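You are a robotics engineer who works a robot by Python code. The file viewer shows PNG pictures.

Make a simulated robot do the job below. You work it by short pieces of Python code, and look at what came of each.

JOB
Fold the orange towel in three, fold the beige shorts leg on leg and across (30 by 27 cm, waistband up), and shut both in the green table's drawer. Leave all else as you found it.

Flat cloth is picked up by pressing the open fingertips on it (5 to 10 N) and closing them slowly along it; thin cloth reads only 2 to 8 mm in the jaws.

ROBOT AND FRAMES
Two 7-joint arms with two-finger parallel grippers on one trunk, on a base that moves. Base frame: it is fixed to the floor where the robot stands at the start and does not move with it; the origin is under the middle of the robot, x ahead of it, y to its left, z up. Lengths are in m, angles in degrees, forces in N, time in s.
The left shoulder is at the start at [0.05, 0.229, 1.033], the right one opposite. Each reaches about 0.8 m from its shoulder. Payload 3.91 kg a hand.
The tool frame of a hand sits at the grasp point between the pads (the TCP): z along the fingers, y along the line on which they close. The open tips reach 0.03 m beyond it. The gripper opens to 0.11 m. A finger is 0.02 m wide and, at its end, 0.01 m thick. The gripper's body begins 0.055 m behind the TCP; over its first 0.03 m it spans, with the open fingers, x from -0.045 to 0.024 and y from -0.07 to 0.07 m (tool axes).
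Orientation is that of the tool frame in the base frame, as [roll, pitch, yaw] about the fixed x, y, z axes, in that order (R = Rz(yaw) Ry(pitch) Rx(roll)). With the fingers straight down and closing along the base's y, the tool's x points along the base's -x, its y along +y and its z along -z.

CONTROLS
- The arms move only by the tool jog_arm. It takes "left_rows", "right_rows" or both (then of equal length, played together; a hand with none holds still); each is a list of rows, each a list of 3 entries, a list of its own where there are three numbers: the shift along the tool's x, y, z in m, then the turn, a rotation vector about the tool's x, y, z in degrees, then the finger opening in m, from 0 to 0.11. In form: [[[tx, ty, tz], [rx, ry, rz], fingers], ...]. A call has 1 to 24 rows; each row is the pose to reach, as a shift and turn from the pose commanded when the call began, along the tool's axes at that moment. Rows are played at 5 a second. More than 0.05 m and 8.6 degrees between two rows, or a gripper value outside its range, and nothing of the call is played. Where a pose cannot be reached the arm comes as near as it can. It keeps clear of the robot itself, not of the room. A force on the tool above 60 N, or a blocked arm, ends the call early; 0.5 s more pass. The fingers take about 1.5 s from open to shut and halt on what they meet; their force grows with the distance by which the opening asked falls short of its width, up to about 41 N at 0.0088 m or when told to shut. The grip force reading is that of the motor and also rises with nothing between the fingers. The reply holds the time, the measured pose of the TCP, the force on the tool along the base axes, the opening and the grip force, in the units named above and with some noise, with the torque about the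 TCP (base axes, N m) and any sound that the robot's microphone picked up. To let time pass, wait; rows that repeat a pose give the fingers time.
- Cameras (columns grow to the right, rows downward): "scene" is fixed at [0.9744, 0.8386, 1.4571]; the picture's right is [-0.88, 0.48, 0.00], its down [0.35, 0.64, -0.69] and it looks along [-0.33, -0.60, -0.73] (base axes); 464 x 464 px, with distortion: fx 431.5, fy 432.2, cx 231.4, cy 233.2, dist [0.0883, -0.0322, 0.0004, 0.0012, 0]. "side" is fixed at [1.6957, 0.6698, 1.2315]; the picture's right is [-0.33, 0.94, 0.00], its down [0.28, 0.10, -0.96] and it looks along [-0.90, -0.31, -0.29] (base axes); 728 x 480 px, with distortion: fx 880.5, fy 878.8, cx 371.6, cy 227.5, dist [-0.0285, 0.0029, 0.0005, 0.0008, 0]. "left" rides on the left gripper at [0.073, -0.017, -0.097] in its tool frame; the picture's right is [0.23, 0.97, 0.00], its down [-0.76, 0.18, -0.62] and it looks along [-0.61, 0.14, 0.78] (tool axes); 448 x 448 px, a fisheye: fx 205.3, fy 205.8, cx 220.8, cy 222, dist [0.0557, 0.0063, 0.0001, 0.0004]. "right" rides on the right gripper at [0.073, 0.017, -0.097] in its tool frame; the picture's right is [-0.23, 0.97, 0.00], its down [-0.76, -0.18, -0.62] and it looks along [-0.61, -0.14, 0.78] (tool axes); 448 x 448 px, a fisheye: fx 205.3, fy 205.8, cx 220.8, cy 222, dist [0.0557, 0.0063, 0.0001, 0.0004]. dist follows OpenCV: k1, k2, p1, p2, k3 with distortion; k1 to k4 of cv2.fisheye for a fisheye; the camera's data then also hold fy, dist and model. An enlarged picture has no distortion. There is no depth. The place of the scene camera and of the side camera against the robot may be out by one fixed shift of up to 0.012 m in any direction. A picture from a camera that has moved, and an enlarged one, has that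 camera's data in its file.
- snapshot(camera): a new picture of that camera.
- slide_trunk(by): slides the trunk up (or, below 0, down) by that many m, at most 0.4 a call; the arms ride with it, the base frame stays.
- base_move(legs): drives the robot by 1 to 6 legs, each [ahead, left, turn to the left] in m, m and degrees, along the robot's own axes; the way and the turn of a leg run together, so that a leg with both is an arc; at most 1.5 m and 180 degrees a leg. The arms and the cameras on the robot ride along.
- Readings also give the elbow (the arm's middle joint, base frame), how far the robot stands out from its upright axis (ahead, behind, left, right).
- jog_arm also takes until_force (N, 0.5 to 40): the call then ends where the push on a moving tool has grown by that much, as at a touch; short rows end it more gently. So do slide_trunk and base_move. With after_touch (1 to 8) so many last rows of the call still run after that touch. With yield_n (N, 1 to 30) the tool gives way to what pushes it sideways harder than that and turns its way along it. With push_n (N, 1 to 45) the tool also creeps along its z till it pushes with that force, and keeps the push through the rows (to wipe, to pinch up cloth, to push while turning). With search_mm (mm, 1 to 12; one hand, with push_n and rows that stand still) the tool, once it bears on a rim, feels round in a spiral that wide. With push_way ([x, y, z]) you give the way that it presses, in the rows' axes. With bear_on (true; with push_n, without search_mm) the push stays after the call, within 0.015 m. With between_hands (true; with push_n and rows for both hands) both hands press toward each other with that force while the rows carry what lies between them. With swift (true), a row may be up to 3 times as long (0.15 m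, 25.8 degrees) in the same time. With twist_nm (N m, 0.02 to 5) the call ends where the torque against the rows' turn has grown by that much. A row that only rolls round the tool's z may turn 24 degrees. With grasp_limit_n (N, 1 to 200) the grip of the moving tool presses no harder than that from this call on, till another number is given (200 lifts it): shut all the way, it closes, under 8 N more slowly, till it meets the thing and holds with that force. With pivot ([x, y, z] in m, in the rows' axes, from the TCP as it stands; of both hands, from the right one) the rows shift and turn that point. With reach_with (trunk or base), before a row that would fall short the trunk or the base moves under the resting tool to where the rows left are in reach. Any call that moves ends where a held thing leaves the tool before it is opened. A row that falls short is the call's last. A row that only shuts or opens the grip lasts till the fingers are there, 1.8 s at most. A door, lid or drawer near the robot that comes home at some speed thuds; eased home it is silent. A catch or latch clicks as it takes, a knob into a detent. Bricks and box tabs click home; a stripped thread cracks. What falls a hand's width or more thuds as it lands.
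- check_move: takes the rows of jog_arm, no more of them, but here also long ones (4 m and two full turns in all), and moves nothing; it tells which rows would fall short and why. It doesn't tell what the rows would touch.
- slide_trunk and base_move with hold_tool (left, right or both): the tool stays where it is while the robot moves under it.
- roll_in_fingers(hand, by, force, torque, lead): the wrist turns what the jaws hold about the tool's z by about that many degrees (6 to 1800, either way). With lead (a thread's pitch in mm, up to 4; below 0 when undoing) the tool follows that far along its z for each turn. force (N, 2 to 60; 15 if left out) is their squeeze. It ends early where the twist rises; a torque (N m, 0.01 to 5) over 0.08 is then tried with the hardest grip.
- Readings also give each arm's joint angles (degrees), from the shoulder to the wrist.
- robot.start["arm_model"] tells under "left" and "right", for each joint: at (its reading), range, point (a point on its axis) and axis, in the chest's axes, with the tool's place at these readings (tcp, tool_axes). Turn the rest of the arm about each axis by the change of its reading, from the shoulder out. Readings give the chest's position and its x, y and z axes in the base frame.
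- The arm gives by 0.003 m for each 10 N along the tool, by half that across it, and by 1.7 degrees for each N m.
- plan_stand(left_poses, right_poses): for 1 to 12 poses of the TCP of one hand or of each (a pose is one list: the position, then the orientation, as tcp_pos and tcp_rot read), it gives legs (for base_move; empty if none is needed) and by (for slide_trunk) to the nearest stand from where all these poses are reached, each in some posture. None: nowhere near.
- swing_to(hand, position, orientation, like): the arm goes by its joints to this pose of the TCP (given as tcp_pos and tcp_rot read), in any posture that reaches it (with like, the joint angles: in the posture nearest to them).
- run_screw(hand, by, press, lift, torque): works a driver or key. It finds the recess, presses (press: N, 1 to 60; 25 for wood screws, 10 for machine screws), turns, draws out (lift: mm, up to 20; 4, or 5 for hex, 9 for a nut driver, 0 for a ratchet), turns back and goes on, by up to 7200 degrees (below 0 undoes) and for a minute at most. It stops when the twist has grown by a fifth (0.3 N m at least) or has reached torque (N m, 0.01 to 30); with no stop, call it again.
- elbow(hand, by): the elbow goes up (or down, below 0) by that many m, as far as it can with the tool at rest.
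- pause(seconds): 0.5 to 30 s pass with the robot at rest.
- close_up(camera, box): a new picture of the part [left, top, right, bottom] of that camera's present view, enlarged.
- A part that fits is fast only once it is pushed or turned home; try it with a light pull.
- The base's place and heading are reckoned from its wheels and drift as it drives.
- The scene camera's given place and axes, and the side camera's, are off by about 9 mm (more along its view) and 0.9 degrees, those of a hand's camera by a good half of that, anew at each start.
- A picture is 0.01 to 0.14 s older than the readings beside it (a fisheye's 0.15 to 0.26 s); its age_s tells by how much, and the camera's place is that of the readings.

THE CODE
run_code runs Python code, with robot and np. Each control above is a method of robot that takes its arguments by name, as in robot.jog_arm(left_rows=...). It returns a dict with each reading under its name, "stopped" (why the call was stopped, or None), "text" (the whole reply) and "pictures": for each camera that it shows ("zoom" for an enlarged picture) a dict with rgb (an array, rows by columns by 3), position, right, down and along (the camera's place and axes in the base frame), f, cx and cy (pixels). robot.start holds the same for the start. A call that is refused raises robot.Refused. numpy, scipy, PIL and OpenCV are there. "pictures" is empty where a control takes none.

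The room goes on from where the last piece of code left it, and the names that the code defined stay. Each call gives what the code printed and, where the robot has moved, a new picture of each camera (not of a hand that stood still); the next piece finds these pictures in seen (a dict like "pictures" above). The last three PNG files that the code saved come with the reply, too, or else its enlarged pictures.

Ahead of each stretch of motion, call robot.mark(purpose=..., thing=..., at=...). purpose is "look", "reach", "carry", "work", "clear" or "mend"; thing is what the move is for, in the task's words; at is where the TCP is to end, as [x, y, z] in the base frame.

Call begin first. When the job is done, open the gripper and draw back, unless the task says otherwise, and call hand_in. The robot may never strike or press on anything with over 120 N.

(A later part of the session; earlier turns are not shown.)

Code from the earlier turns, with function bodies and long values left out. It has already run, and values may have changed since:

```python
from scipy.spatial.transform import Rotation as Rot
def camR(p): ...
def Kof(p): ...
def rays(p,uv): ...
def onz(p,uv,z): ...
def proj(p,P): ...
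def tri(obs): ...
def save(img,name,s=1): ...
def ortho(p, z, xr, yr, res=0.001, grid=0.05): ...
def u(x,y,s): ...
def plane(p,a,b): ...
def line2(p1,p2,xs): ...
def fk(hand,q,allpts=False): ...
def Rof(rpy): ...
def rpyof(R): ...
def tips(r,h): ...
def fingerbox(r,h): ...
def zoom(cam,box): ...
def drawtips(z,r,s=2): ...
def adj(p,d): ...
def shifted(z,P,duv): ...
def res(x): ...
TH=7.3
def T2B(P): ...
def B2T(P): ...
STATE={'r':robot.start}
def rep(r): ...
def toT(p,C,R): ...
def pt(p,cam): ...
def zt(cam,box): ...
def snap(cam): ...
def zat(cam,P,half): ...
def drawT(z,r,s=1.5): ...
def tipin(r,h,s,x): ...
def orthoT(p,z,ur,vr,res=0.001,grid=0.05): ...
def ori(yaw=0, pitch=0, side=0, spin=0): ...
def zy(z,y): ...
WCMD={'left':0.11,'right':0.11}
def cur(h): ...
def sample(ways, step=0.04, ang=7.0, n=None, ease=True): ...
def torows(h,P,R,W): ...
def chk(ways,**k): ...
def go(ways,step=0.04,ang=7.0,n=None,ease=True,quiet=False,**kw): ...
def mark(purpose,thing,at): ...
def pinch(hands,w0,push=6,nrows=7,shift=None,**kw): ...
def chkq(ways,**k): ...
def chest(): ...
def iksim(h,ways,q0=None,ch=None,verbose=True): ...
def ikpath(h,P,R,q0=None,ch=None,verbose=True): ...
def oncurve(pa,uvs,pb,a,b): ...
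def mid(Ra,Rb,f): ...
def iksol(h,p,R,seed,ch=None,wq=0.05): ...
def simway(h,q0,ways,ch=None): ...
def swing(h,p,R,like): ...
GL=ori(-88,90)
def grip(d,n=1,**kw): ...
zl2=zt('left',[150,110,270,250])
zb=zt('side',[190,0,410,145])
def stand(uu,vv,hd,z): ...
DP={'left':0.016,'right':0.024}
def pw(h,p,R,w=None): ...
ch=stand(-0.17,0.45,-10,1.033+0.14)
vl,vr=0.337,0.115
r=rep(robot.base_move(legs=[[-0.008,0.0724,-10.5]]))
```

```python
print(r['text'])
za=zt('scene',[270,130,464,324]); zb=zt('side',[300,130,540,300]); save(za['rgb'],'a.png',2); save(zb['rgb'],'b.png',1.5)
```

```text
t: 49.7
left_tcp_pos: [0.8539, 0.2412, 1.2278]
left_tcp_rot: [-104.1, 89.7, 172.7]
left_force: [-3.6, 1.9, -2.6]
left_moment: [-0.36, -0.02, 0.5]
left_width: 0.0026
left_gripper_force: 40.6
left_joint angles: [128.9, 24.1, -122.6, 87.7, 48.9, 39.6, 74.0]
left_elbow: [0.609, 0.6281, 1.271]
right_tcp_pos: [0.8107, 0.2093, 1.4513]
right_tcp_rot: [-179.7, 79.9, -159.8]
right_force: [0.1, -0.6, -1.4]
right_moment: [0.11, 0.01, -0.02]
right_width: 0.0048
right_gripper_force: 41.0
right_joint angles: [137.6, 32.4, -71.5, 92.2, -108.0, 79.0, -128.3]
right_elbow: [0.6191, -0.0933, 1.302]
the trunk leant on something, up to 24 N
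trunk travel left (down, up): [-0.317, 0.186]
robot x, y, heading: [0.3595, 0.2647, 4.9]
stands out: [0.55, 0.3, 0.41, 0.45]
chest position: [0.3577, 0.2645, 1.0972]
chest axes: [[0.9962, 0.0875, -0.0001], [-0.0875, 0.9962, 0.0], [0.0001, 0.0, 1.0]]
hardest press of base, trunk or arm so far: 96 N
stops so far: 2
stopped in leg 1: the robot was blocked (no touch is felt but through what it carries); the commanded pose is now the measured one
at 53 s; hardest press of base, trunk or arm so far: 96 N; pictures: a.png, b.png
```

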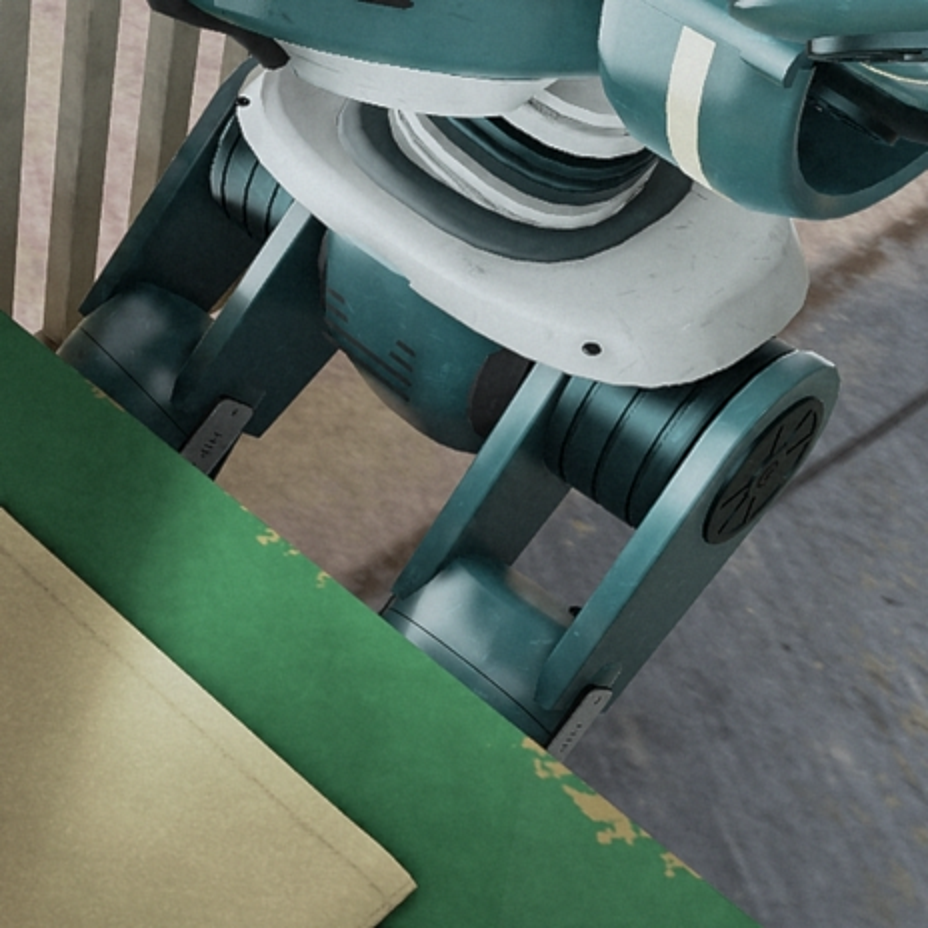

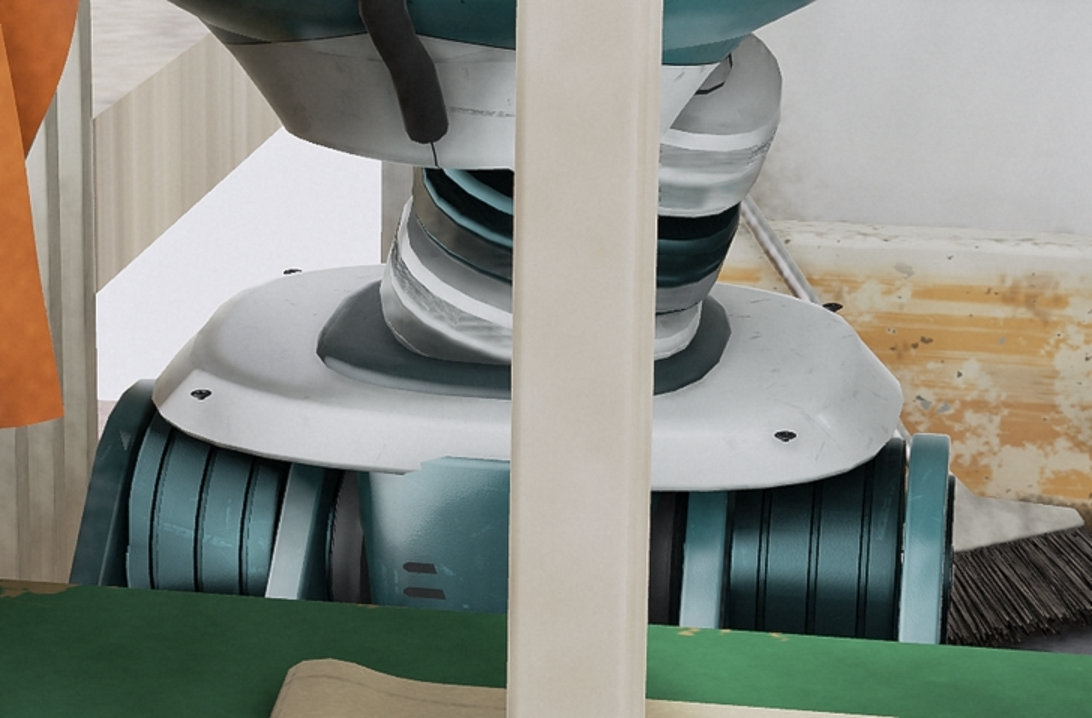

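```python
mark('mend','orange towel',[0.22,0.32,1.42])
r=robot.slide_trunk(by=-0.035); STATE['r']=r; print(r['stopped'],[l for l in r['text'].split('\n') if 'lean' in l or 'press' in l or 'chest pos' in l])
def legto(uu,vv,hd):
    b=STATE['r']['robot x, y, heading']; p=B2T([b[0],b[1],0])[:2]; h0=b[2]-TH; dh=hd-h0
    a=np.radians(h0+dh/2); d=np.array([uu,vv])-p
    k=1 if abs(dh)<0.1 else np.radians(dh/2)/np.sin(np.radians(dh/2))
    return [float(k*(d[0]*np.cos(a)+d[1]*np.sin(a))),float(k*(-d[0]*np.sin(a)+d[1]*np.cos(a))),float(dh)]
if not r['stopped']:
    print(legto(-0.235,0.45,-5))
    r=rep(robot.base_move(legs=[legto(-0.235,0.45,-5)]))
```

```text
None ['chest position: [0.3577, 0.2644, 1.0626]', 'hardest press of base, trunk or arm so far: 96 N']
[-0.07300684729567584, 0.04647174140134351, -2.6000000000000005]
t 55.9 stopped: None
left T [0.2491 0.3418 1.1931] z [-0.06 -1.   -0.  ] y [ 1.   -0.06 -0.01] w 0.0026 gf 41.1 F [-3.5, 2.0, -2.4] 
    q [128.9, 24.1, -122.7, 87.7, 49.0, 39.6, 73.8] elbT [0.0748 0.7647 1.2359]
right T [0.2007 0.3177 1.4167] z [ 0.97  0.17 -0.18] y [-0.18  0.98 -0.  ] w 0.0048 gf 41.0 F [-0.2, -0.2, -1.3] 
    q [137.6, 32.4, -71.4, 92.2, -108.0, 78.9, -128.4] elbT [-0.0406  0.0528  1.2681]
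base T [-0.2393  0.4507] -4.699999999999999 chest [0.2828, 0.3066, 1.0625]
hardest press of base, trunk or arm so far: 96 N|stops so far: 2
at 56 s; hardest press of base, trunk or arm so far: 96 N; pictures: scene, right, left, side
```

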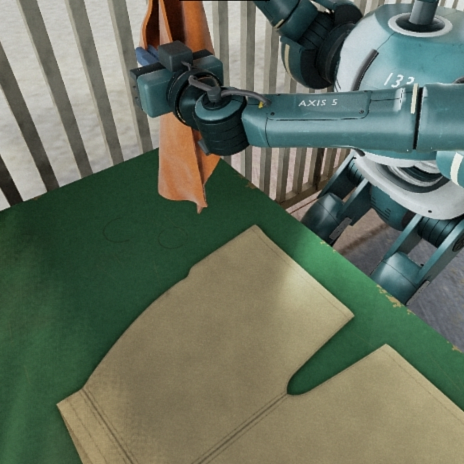

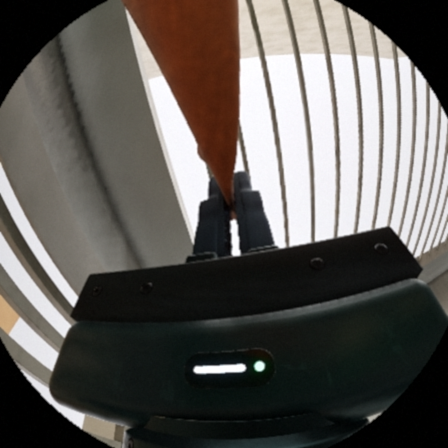

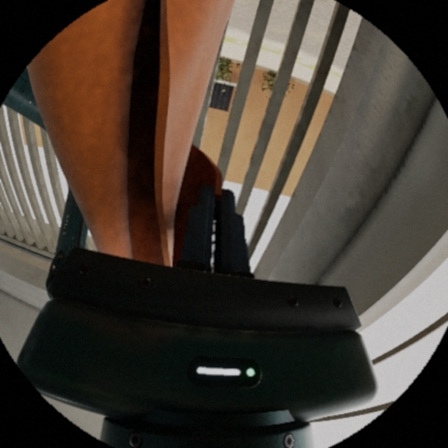

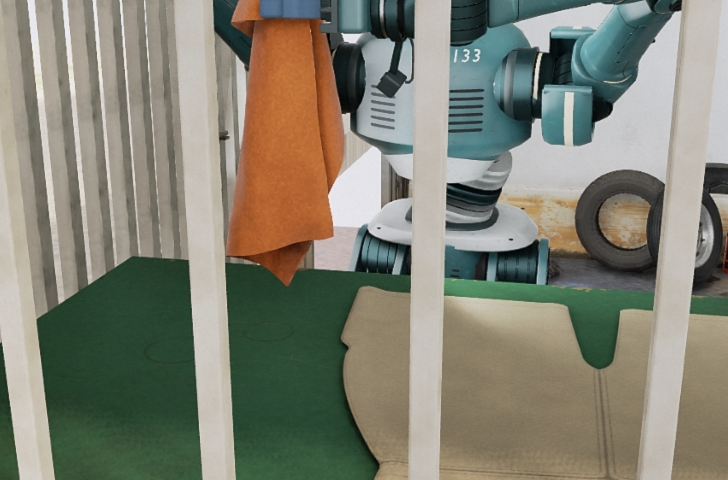

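```python
def pinchpt(h): p,R=cur(h); return p+R[:,2]*DP[h]
print(pinchpt('left'),pinchpt('right'),np.linalg.norm(pinchpt('left')-pinchpt('right')))
vl,vr=0.340,0.121
def stretch(oL,oR,uu=0.14):
    WL=[pw('left',[0.235,0.37,1.24],mid(cur('left')[1],oL,0.35),0),pw('left',[0.19,0.365,1.31],mid(cur('left')[1],oL,0.7),0),pw('left',[uu,vl,1.365],oL,0)]
    WR=[pw('right',[0.20,0.25,1.40],mid(cur('right')[1],oR,0.35),0),pw('right',[0.17,0.17,1.38],mid(cur('right')[1],oR,0.7),0),pw('right',[uu,vr,1.365],oR,0)]
    return {'left':WL,'right':WR}
for oL,oR in ((ori(-85,45),ori(15,75)),(ori(-85,55),ori(25,85)),(ori(-75,50),ori(10,60))):
    W=stretch(oL,oR); o=sample(W)
    d=np.linalg.norm((o['left'][0]+o['left'][1].as_matrix()[:,:,2]*DP['left'])-(o['right'][0]+o['right'][1].as_matrix()[:,:,2]*DP['right']),axis=1)
    print(d.round(3)); print(chkq(W))
    for h in W: iksim(h,W[h])
    W['left']+=[pw('left',[0.06,vl,1.325],oL),pw('left',[0.23,vl,1.14],ori(-75,45)),pw('left',[0.40,vl,0.965],ori(-60,40)),pw('left',[0.265,vl,0.83],ori(-50,45))]
    W['right']+=[pw('right',[0.06,vr,1.325],oR),pw('right',[0.23,vr,1.14],ori(15,60)),pw('right',[0.40,vr,0.965],ori(10,50)),pw('right',[0.265,vr,0.84],ori(10,40))]
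    print(chkq(W))
```

```text
[0.2482 0.3258 1.1931] [0.224  0.3218 1.4125] 0.2207788302871916
[0.214 0.207 0.203 0.2   0.202 0.21  0.216 0.218 0.219]
(9, 'every row is in reach')
left q [ 166.   -2. -144.   51.   25.   84.  138.] worst 0.0 elbow [-0.08   0.642  1.359] min v 0.642
right q [ 133.   67.  -62.  102.  -85.   82. -154.] worst 0.0 elbow [-0.137 -0.068  1.163] min v -0.068
(28, 'left hand would fall short: row 22, 23, 24 (row 22: joint 3, 7 at its end (1 is at the shoulder); short by 0.022 m and 2.0 degrees; another posture of the arm reaches the last pose; with reach_with the robot looks for a place from which the rows are in reach)')
[0.212 0.205 0.201 0.201 0.209 0.216 0.218 0.219]
(8, 'every row is in reach')
left q [ 167.    7. -136.   64.   22.   69.  137.] worst 0.0 elbow [-0.081  0.689  1.361] min v 0.689
right q [ 125.   75.  -58.  105.  -77.   65. -164.] worst 0.0 elbow [-0.159 -0.083  1.126] min v -0.083
(28, 'left hand would fall short: row 22, 23, 24 (row 22: joint 3, 7 at its end (1 is at the shoulder); short by 0.022 m and 2.0 degrees; another posture of the arm reaches the last pose; with reach_with the robot looks for a place from which the rows are in reach)')
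[0.213 0.206 0.202 0.201 0.208 0.216 0.218 0.219]
(8, 'every row is in reach')
left q [ 167.    7. -129.   63.    6.   68.  154.] worst 0.0 elbow [-0.083  0.689  1.361] min v 0.689
right q [ 140.   57.  -65.   90.  -84.  100. -153.] worst 0.0 elbow [-0.113 -0.04   1.21 ] min v -0.04
(28, 'left hand would fall short: row 22, 23, 24 (row 22: joint 3, 7 at its end (1 is at the shoulder); short by 0.022 m and 2.0 degrees; another posture of the arm reaches the last pose; with reach_with the robot looks for a place from which the rows are in reach)')
at 64 s; hardest press of base, trunk or arm so far: 96 N; pictures: scene, side
```

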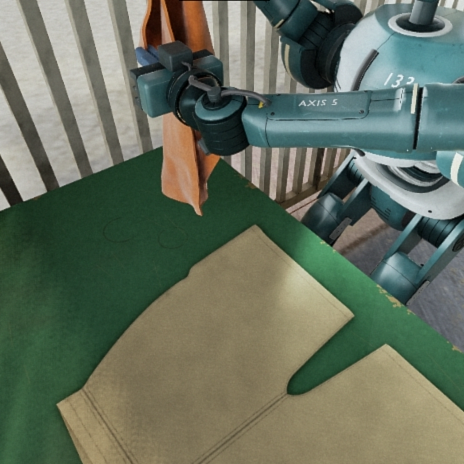

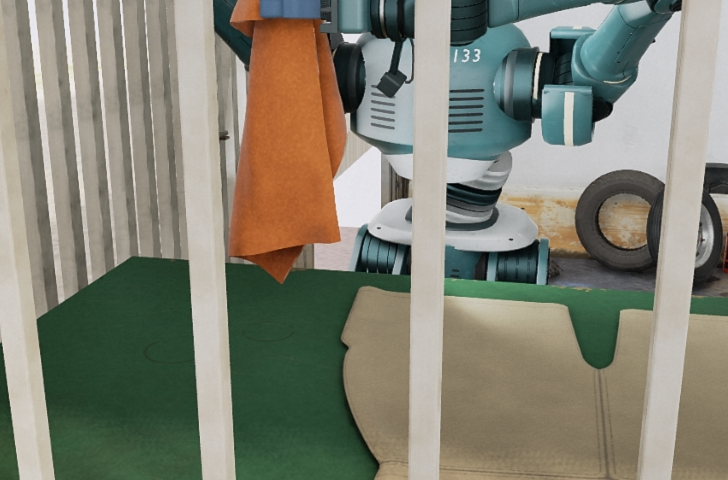

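```python
W=stretch(ori(-85,50),ori(18,78),0.13)
mark('work','orange towel',W['left'][-1][0])
r=go(W,step=0.022,ang=4)
za=zt('scene',[40,0,280,240]); zb=zt('side',[120,0,420,300]); save(za['rgb'],'a.png',2); save(zb['rgb'],'b.png',1.5)
```

```text
t 68.0 stopped: None
left T [0.1278 0.3502 1.3741] z [ 0.07 -0.76 -0.64] y [1.   0.09 0.  ] w 0.0026 gf 41.2 F [-1.8, -4.1, -2.7] 
    q [161.1, 9.1, -121.0, 60.4, 3.1, 72.4, 148.5] elbT [-0.055   0.6966  1.352 ]
right T [0.1075 0.1144 1.37  ] z [ 0.93  0.31 -0.21] y [-0.32  0.95  0.  ] w 0.005 gf 41.1 F [-0.1, 4.4, 0.0] 
    q [131.1, 70.2, -59.0, 104.1, -82.0, 78.4, -156.3] elbT [-0.1466 -0.0739  1.1499]
base T [-0.2394  0.4508] -4.699999999999999 chest [0.2828, 0.3066, 1.0626]
left joints allow a turn about the tool's z of: [350.0, -30.0]|right joints allow a turn about the tool's z of: [330.0, -10.0]|hardest press of base, trunk or arm so far: 96 N|stops so far: 2
at 70 s; hardest press of base, trunk or arm so far: 96 N; pictures: scene, right, left, side, a.png, b.png
```

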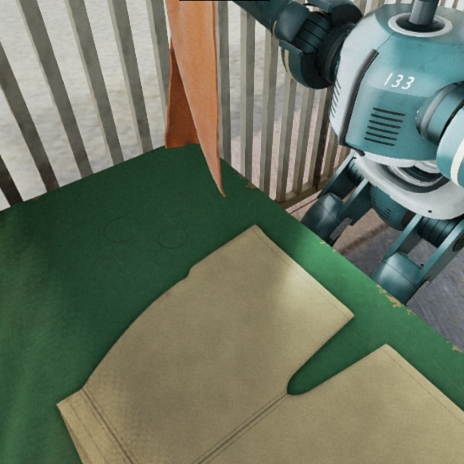

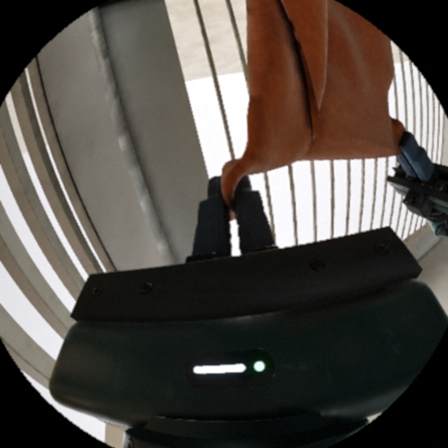

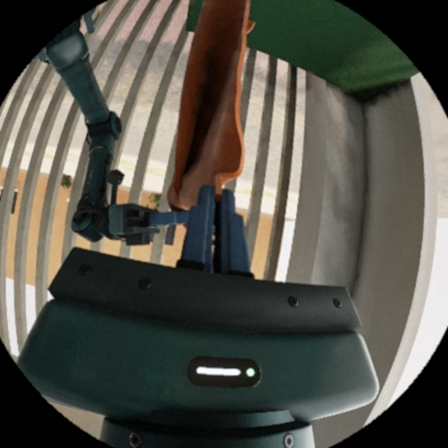

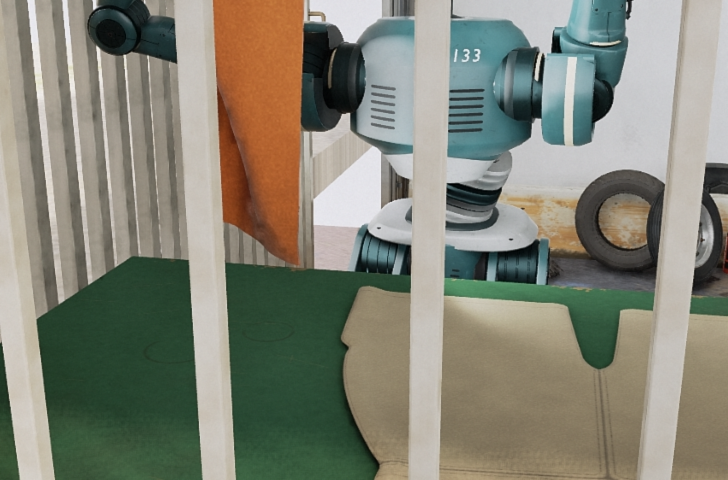

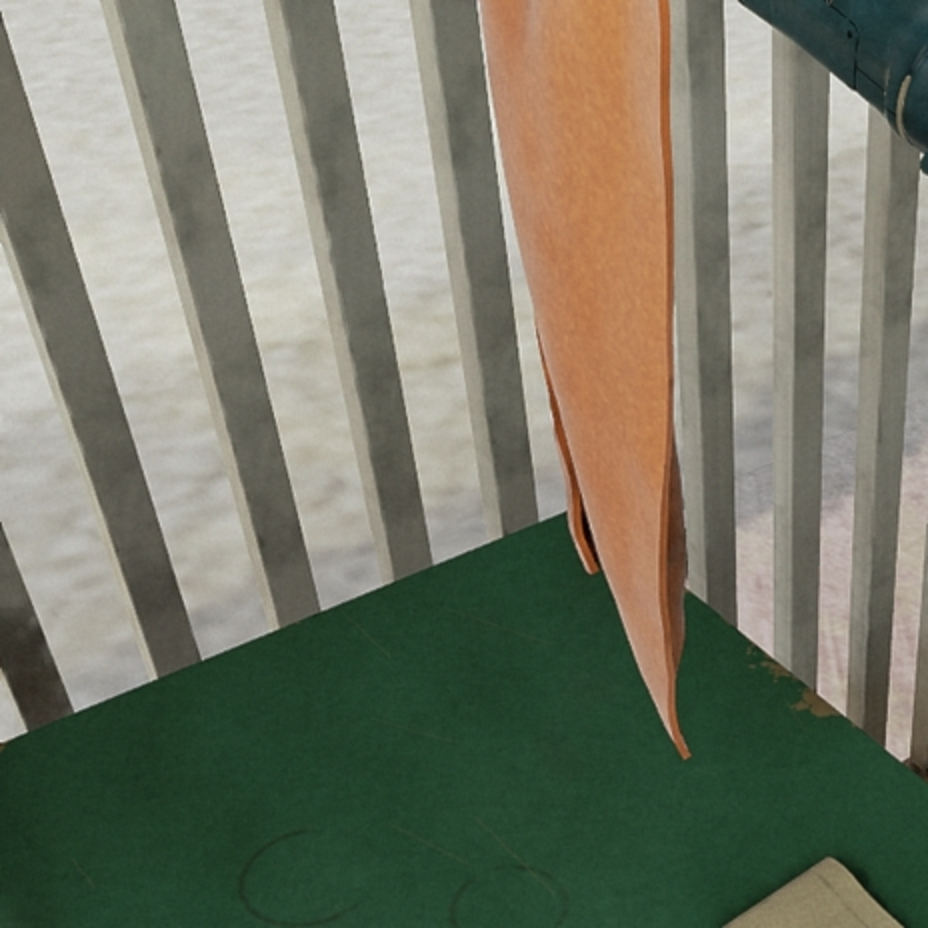

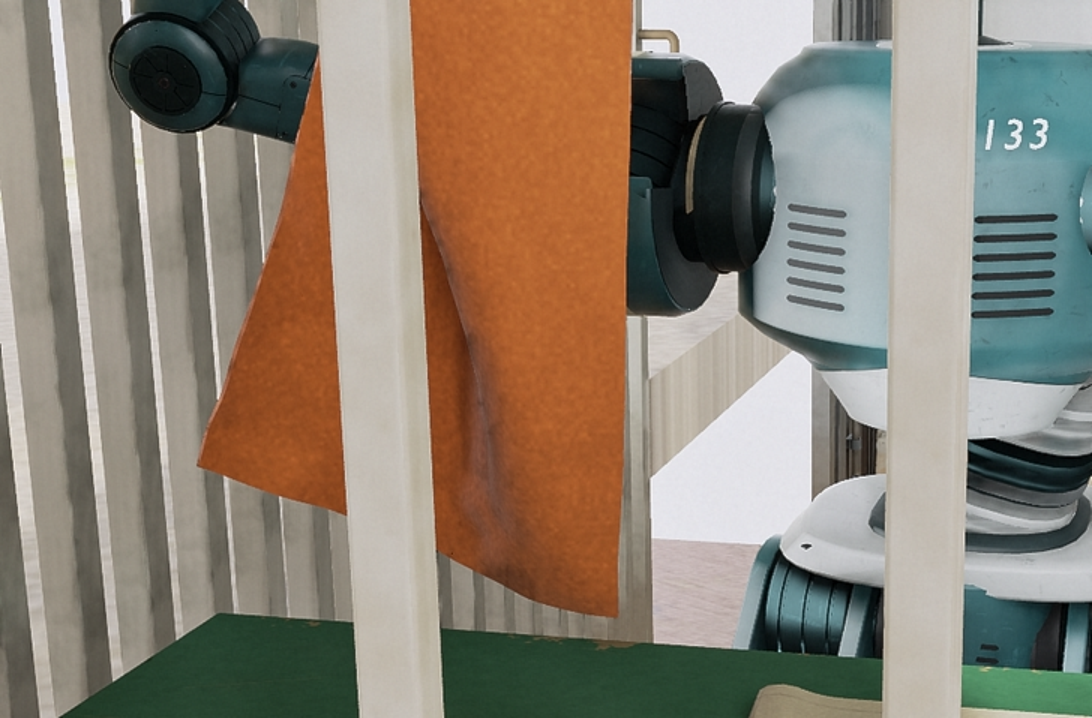

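```python
zr=zt('right',[190,0,430,240]); save(zr['rgb'],'a.png',2.2)
zl=zt('left',[110,0,330,220]); save(zl['rgb'],'b.png',2.2)
print('C',tri([(za,u(686,757,2)),(zb,u(617,616,1.5))]))
print('D',tri([(za,u(592,573,2)),(zb,u(198,465,1.5))]))
save(snap('side')['rgb'],'c.png',1.3)
```

```text
C (array([0.1324, 0.3131, 0.8591]), [0.0034, 0.0034])
D (array([0.0763, 0.0779, 0.8801]), [0.0603, 0.0603])
at 74 s; hardest press of base, trunk or arm so far: 96 N; pictures: a.png, b.png, c.png
```

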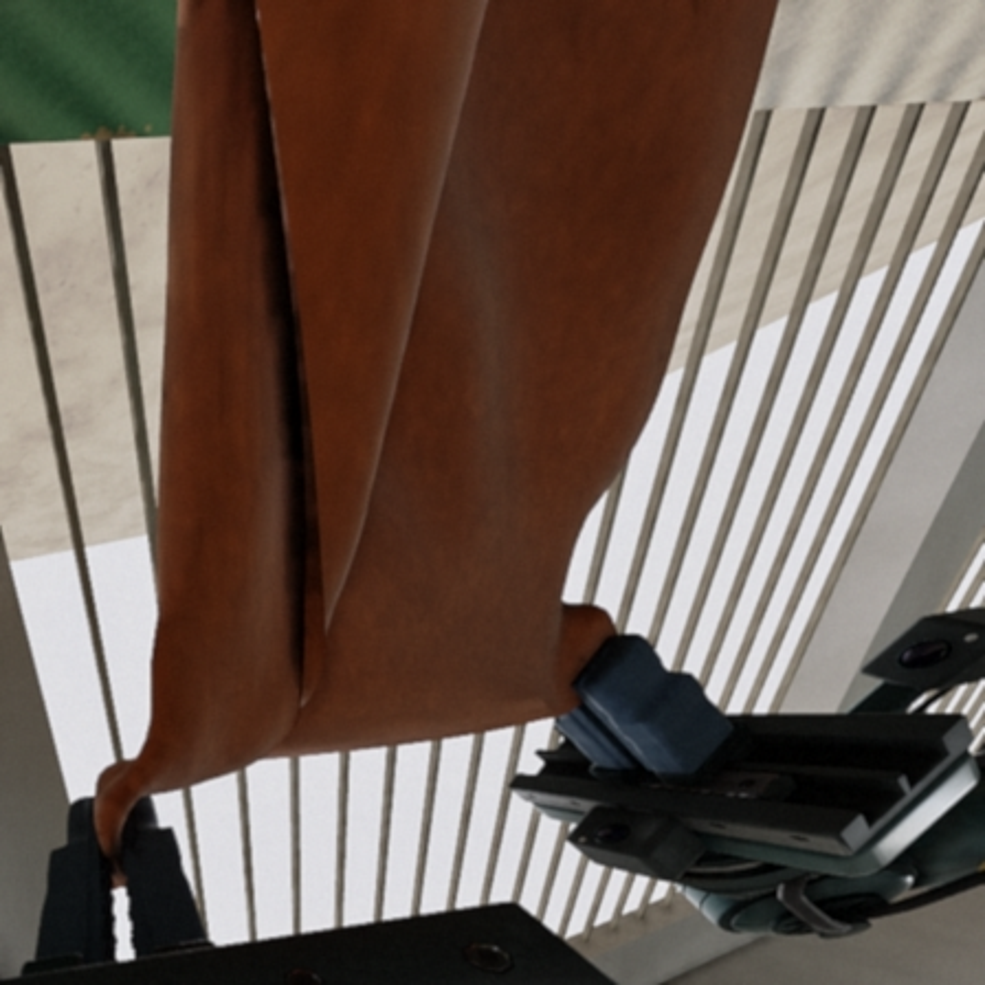

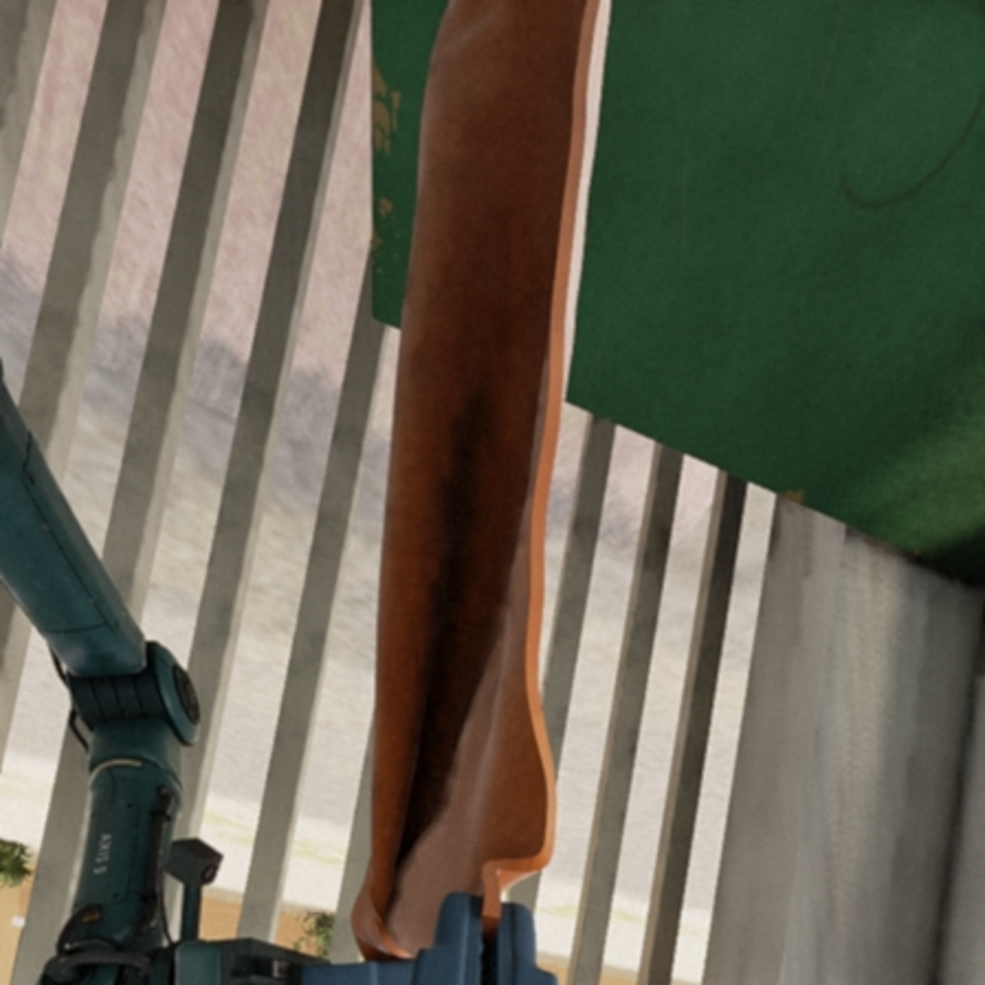

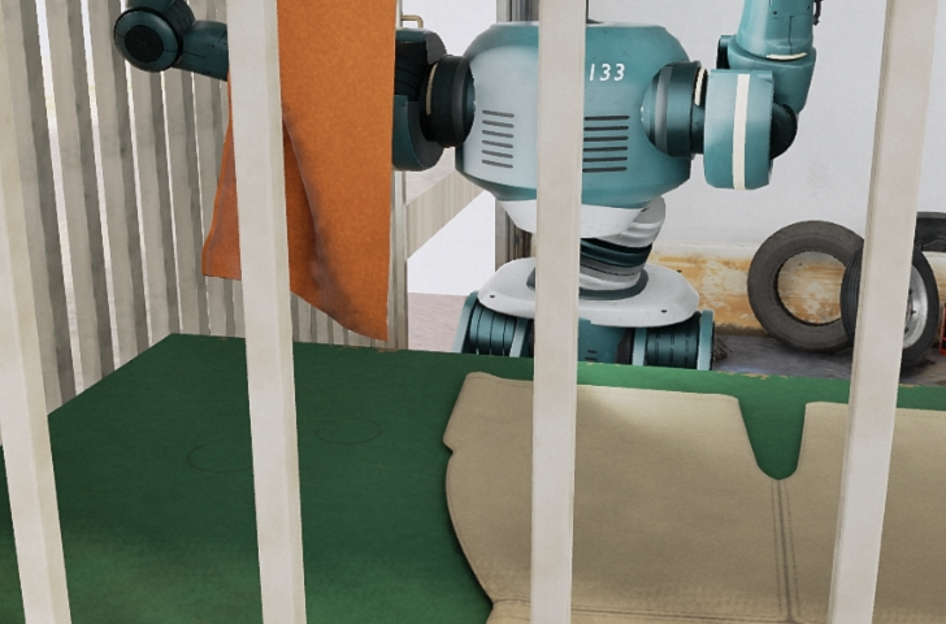

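```python
def roll(R,a): return R@Rot.from_euler('z',a,degrees=True).as_matrix()
oL=ori(-88,42)
PB=np.array([0.17,0.36,1.365])
pl=pinchpt('left'); Rl=cur('left')[1]
def arc(f,a,du): 
    c_=pl+(PB-pl)*f; return c_+np.array([du,-0.208*np.cos(np.radians(a)),-0.208*np.sin(np.radians(a))])
W={'left':[pw('left',pl+(PB-pl)*f,mid(Rl,oL,f),0) for f in (0.33,0.67,1)],
   'right':[pw('right',arc(0.33,22,0),roll(ori(25,82),30),0),pw('right',arc(0.67,43,0),roll(ori(35,86),60),0),pw('right',arc(1,62,0),roll(ori(45,90),90),0)]}
print(chkq(W))
for h in W: iksim(h,W[h])
print(W['right'][-1][0])
```

```text
(15, 'every row is in reach')
left q [ 153.    1. -123.   38.    0.   92.  144.] worst 0.0 elbow [-0.017  0.65   1.334] min v 0.65
right q [105.  83. -77. 134. -82.  19. -77.] worst 0.0 elbow [-0.18  -0.091  1.081] min v -0.092
[0.153  0.2454 1.1813]
at 74 s; hardest press of base, trunk or arm so far: 96 N; pictures: scene, side
```

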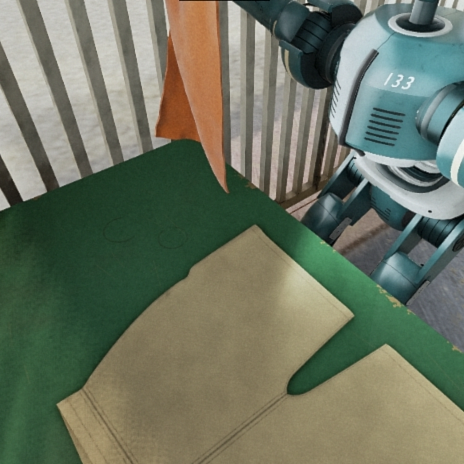

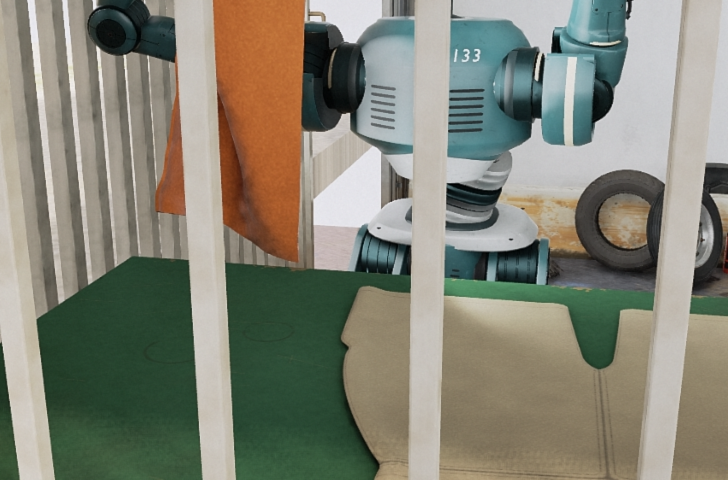

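```python
mark('mend','orange towel',W['right'][-1][0])
r=go(W,step=0.025,ang=6.5,quiet=True)
if not r['stopped']:
    p,R=cur('right')
    r=go({'right':[(p,R,0.04),(p-R[:,2]*0.02,R,0.06),(p-R[:,2]*0.08+[0,-0.02,-0.03],roll(ori(50,90),120),0.06)]},n=9)
za=zt('scene',[60,0,300,240]); zb=zt('side',[140,0,440,330]); save(za['rgb'],'a.png',2); save(zb['rgb'],'b.png',1.5)
```

```text
t 81.0 stopped: None
left T [0.171  0.3729 1.378 ] z [ 0.02 -0.67 -0.74] y [ 1.    0.03 -0.  ] w 0.0026 gf 41.3 F [-1.6, 1.0, -1.9] 
    q [152.8, 0.8, -123.4, 36.6, 1.2, 92.9, 143.3] elbT [-0.0167  0.6484  1.3341]
right T [0.0976 0.1681 1.1509] z [ 0.64  0.77 -0.  ] y [ 0.38 -0.32  0.87] w 0.0598 gf 0.1 F [-0.3, -0.3, 0.0] 
    q [107.4, 104.3, -84.3, 132.9, -23.6, 30.8, -109.5] elbT [-0.2876 -0.0812  1.048 ]
base T [-0.2394  0.4508] -4.699999999999999 chest [0.2827, 0.3066, 1.063]
right joints allow a turn about the tool's z of: [360.0, -70.0]|hardest press of base, trunk or arm so far: 96 N|stops so far: 2
at 83 s; hardest press of base, trunk or arm so far: 96 N; pictures: scene, right, left, side, a.png, b.png
```

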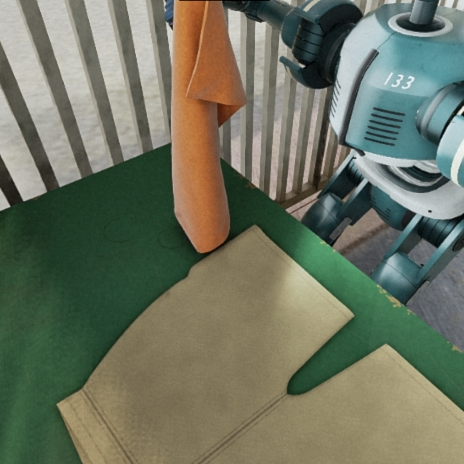

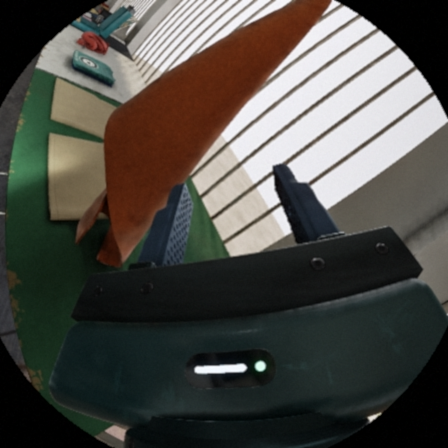

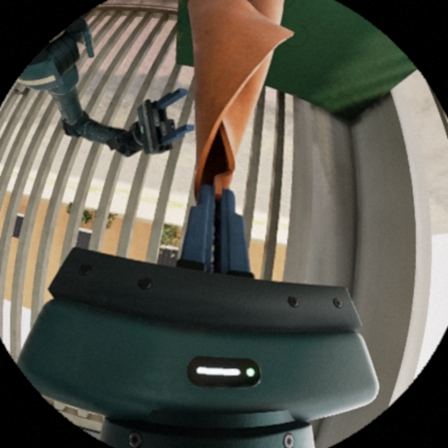

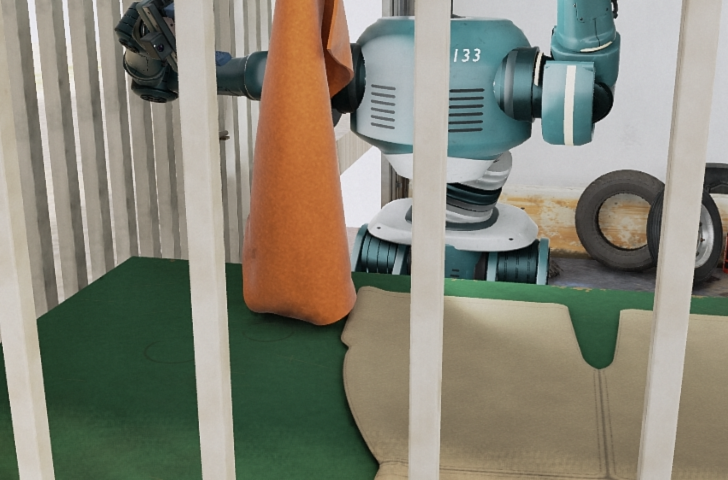

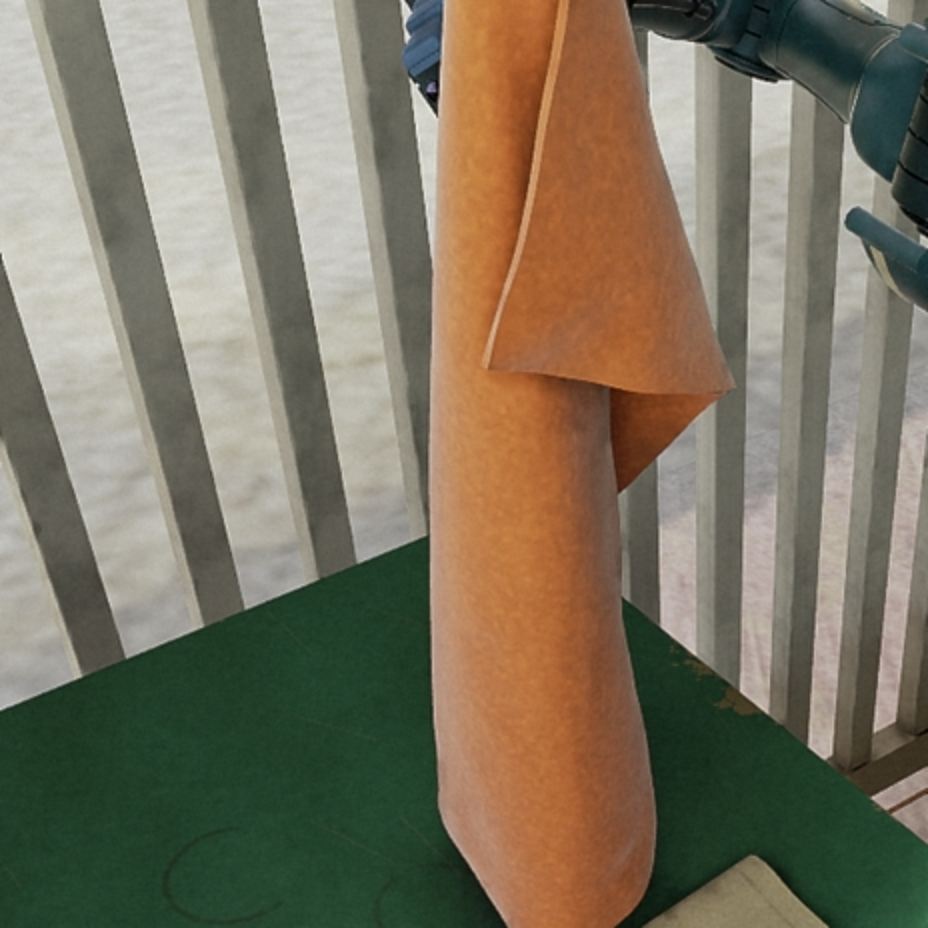

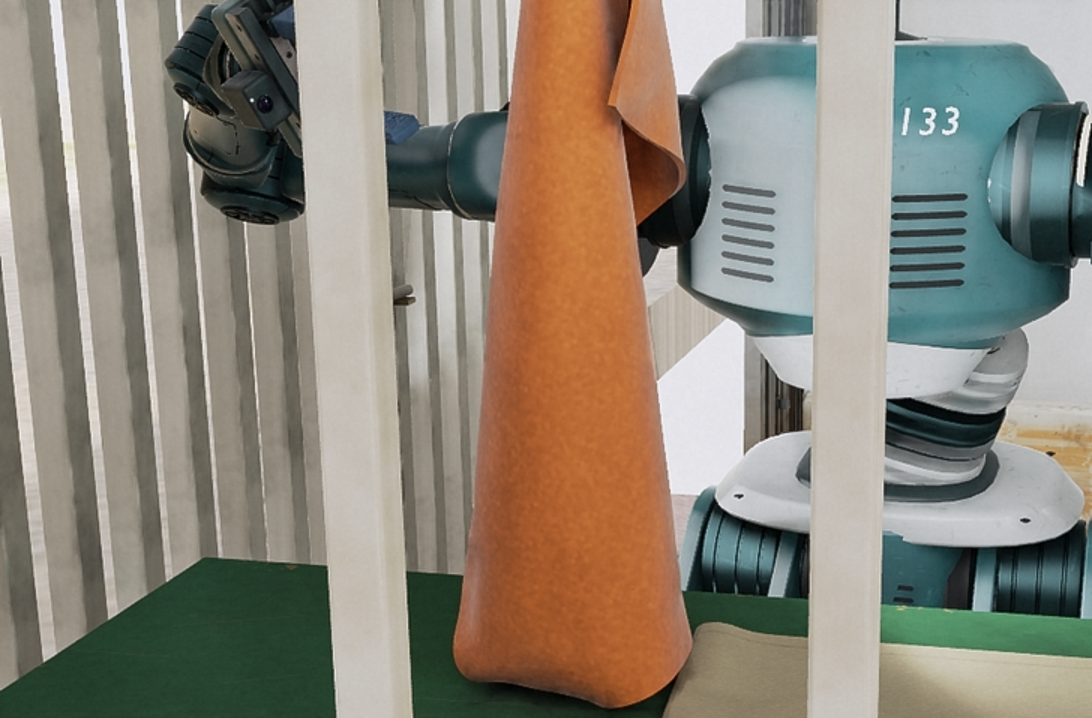

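```python
print('A',tri([(za,u(486,367,2)),(zb,u(611,105,1.5))]))
print('fold',tri([(za,u(733,389,2)),(zb,u(684,170,1.5))]))
pl=pinchpt('left'); Rl=cur('left')[1]
oL=ori(-80,45); PB=np.array([0.15,0.36,1.39])
W={'left':[pw('left',pl+(PB-pl)*min(1,f*3),roll(mid(Rl,oL,min(1,f*3)),175*f),0) for f in (0.2,0.4,0.6,0.8,1)]}
print(chkq(W,ang=7.5)); q=iksim('left',W['left'])
simway('left',q,[pw('left',PB,roll(oL,a)) for a in (250,300,320)])
```

```text
A (array([0.2196, 0.3691, 1.1425]), [0.0044, 0.0044])
fold (array([0.1072, 0.3814, 1.098 ]), [0.0023, 0.0023])
(25, 'every row is in reach')
left q [149.   7. -96.  44. -27.  88. -12.] worst 0.0 elbow [-0.006  0.678  1.329] min v 0.65
left q [145.   7. -85.  44. -37.  90. -84.] worst 0.0 elbow [0.01  0.677 1.319] min v 0.677
left q [ 143.    7.  -78.   44.  -44.   92. -132.] worst 0.0 elbow [0.019 0.675 1.312] min v 0.675
left q [ 142.    6.  -76.   44.  -46.   93. -151.] worst 0.0 elbow [0.022 0.673 1.31 ] min v 0.673
at 86 s; hardest press of base, trunk or arm so far: 96 N; pictures: scene, side
```

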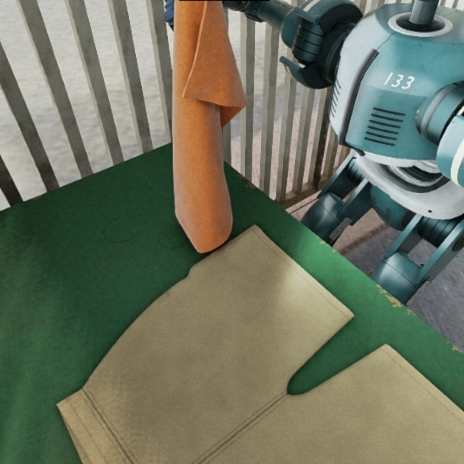

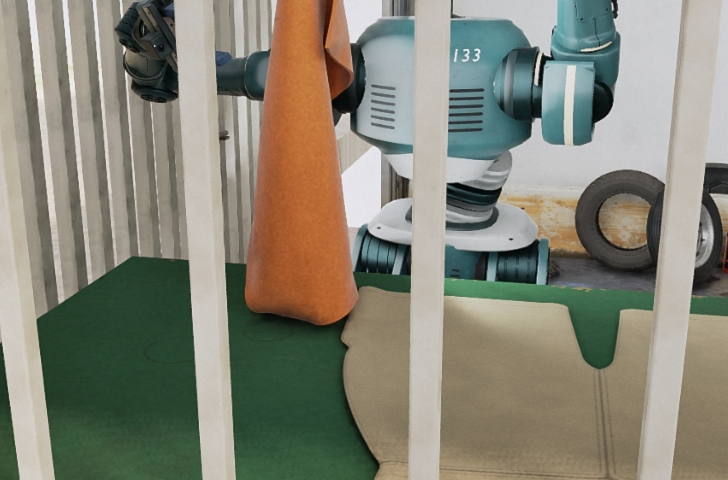

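```python
print('rim',tri([(pt(seen['scene'],'scene'),(205,252)),(pt(seen['side'],'side'),(322,325))]))
PB=np.array([0.15,0.355,1.395])
W={'left':[pw('left',pl+(PB-pl)*min(1,f*3),roll(mid(Rl,oL,min(1,f*3)),172*f),0) for f in (0.2,0.4,0.6,0.8,1)]}
mark('mend','orange towel',W['left'][-1][0])
r=go(W,ang=7.8,n=24)
za=zt('scene',[60,0,320,260]); zb=zt('side',[140,0,440,330]); save(za['rgb'],'a.png',2); save(zb['rgb'],'b.png',1.5)
zr=snap('right'); save(zr['rgb'],'c.png',1.8)
```

```text
rim (array([0.2077, 0.3665, 0.7941]), [0.0067, 0.0067])
t 92.9 stopped: None
left T [0.1479 0.3662 1.4059] z [ 0.13 -0.7  -0.71] y [-0.96 -0.27  0.1 ] w 0.0026 gf 41.0 F [-2.2, 0.8, -2.0] 
    q [149.5, 5.0, -95.8, 40.7, -26.8, 89.3, -9.7] elbT [-0.0071  0.6683  1.329 ]
right T [0.0968 0.1681 1.1515] z [ 0.64  0.77 -0.  ] y [ 0.38 -0.32  0.87] w 0.0598 gf 0.0 F [-0.4, -0.3, -0.2] 
    q [107.4, 104.3, -84.0, 132.9, -23.8, 30.8, -109.2] elbT [-0.2877 -0.0812  1.0472]
base T [-0.2394  0.4508] -4.699999999999999 chest [0.2826, 0.3066, 1.0624]
left joints allow a turn about the tool's z of: [170.0, -200.0]|hardest press of base, trunk or arm so far: 96 N|stops so far: 2
at 96 s; hardest press of base, trunk or arm so far: 96 N; pictures: scene, left, side, a.png, b.png, c.png
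```

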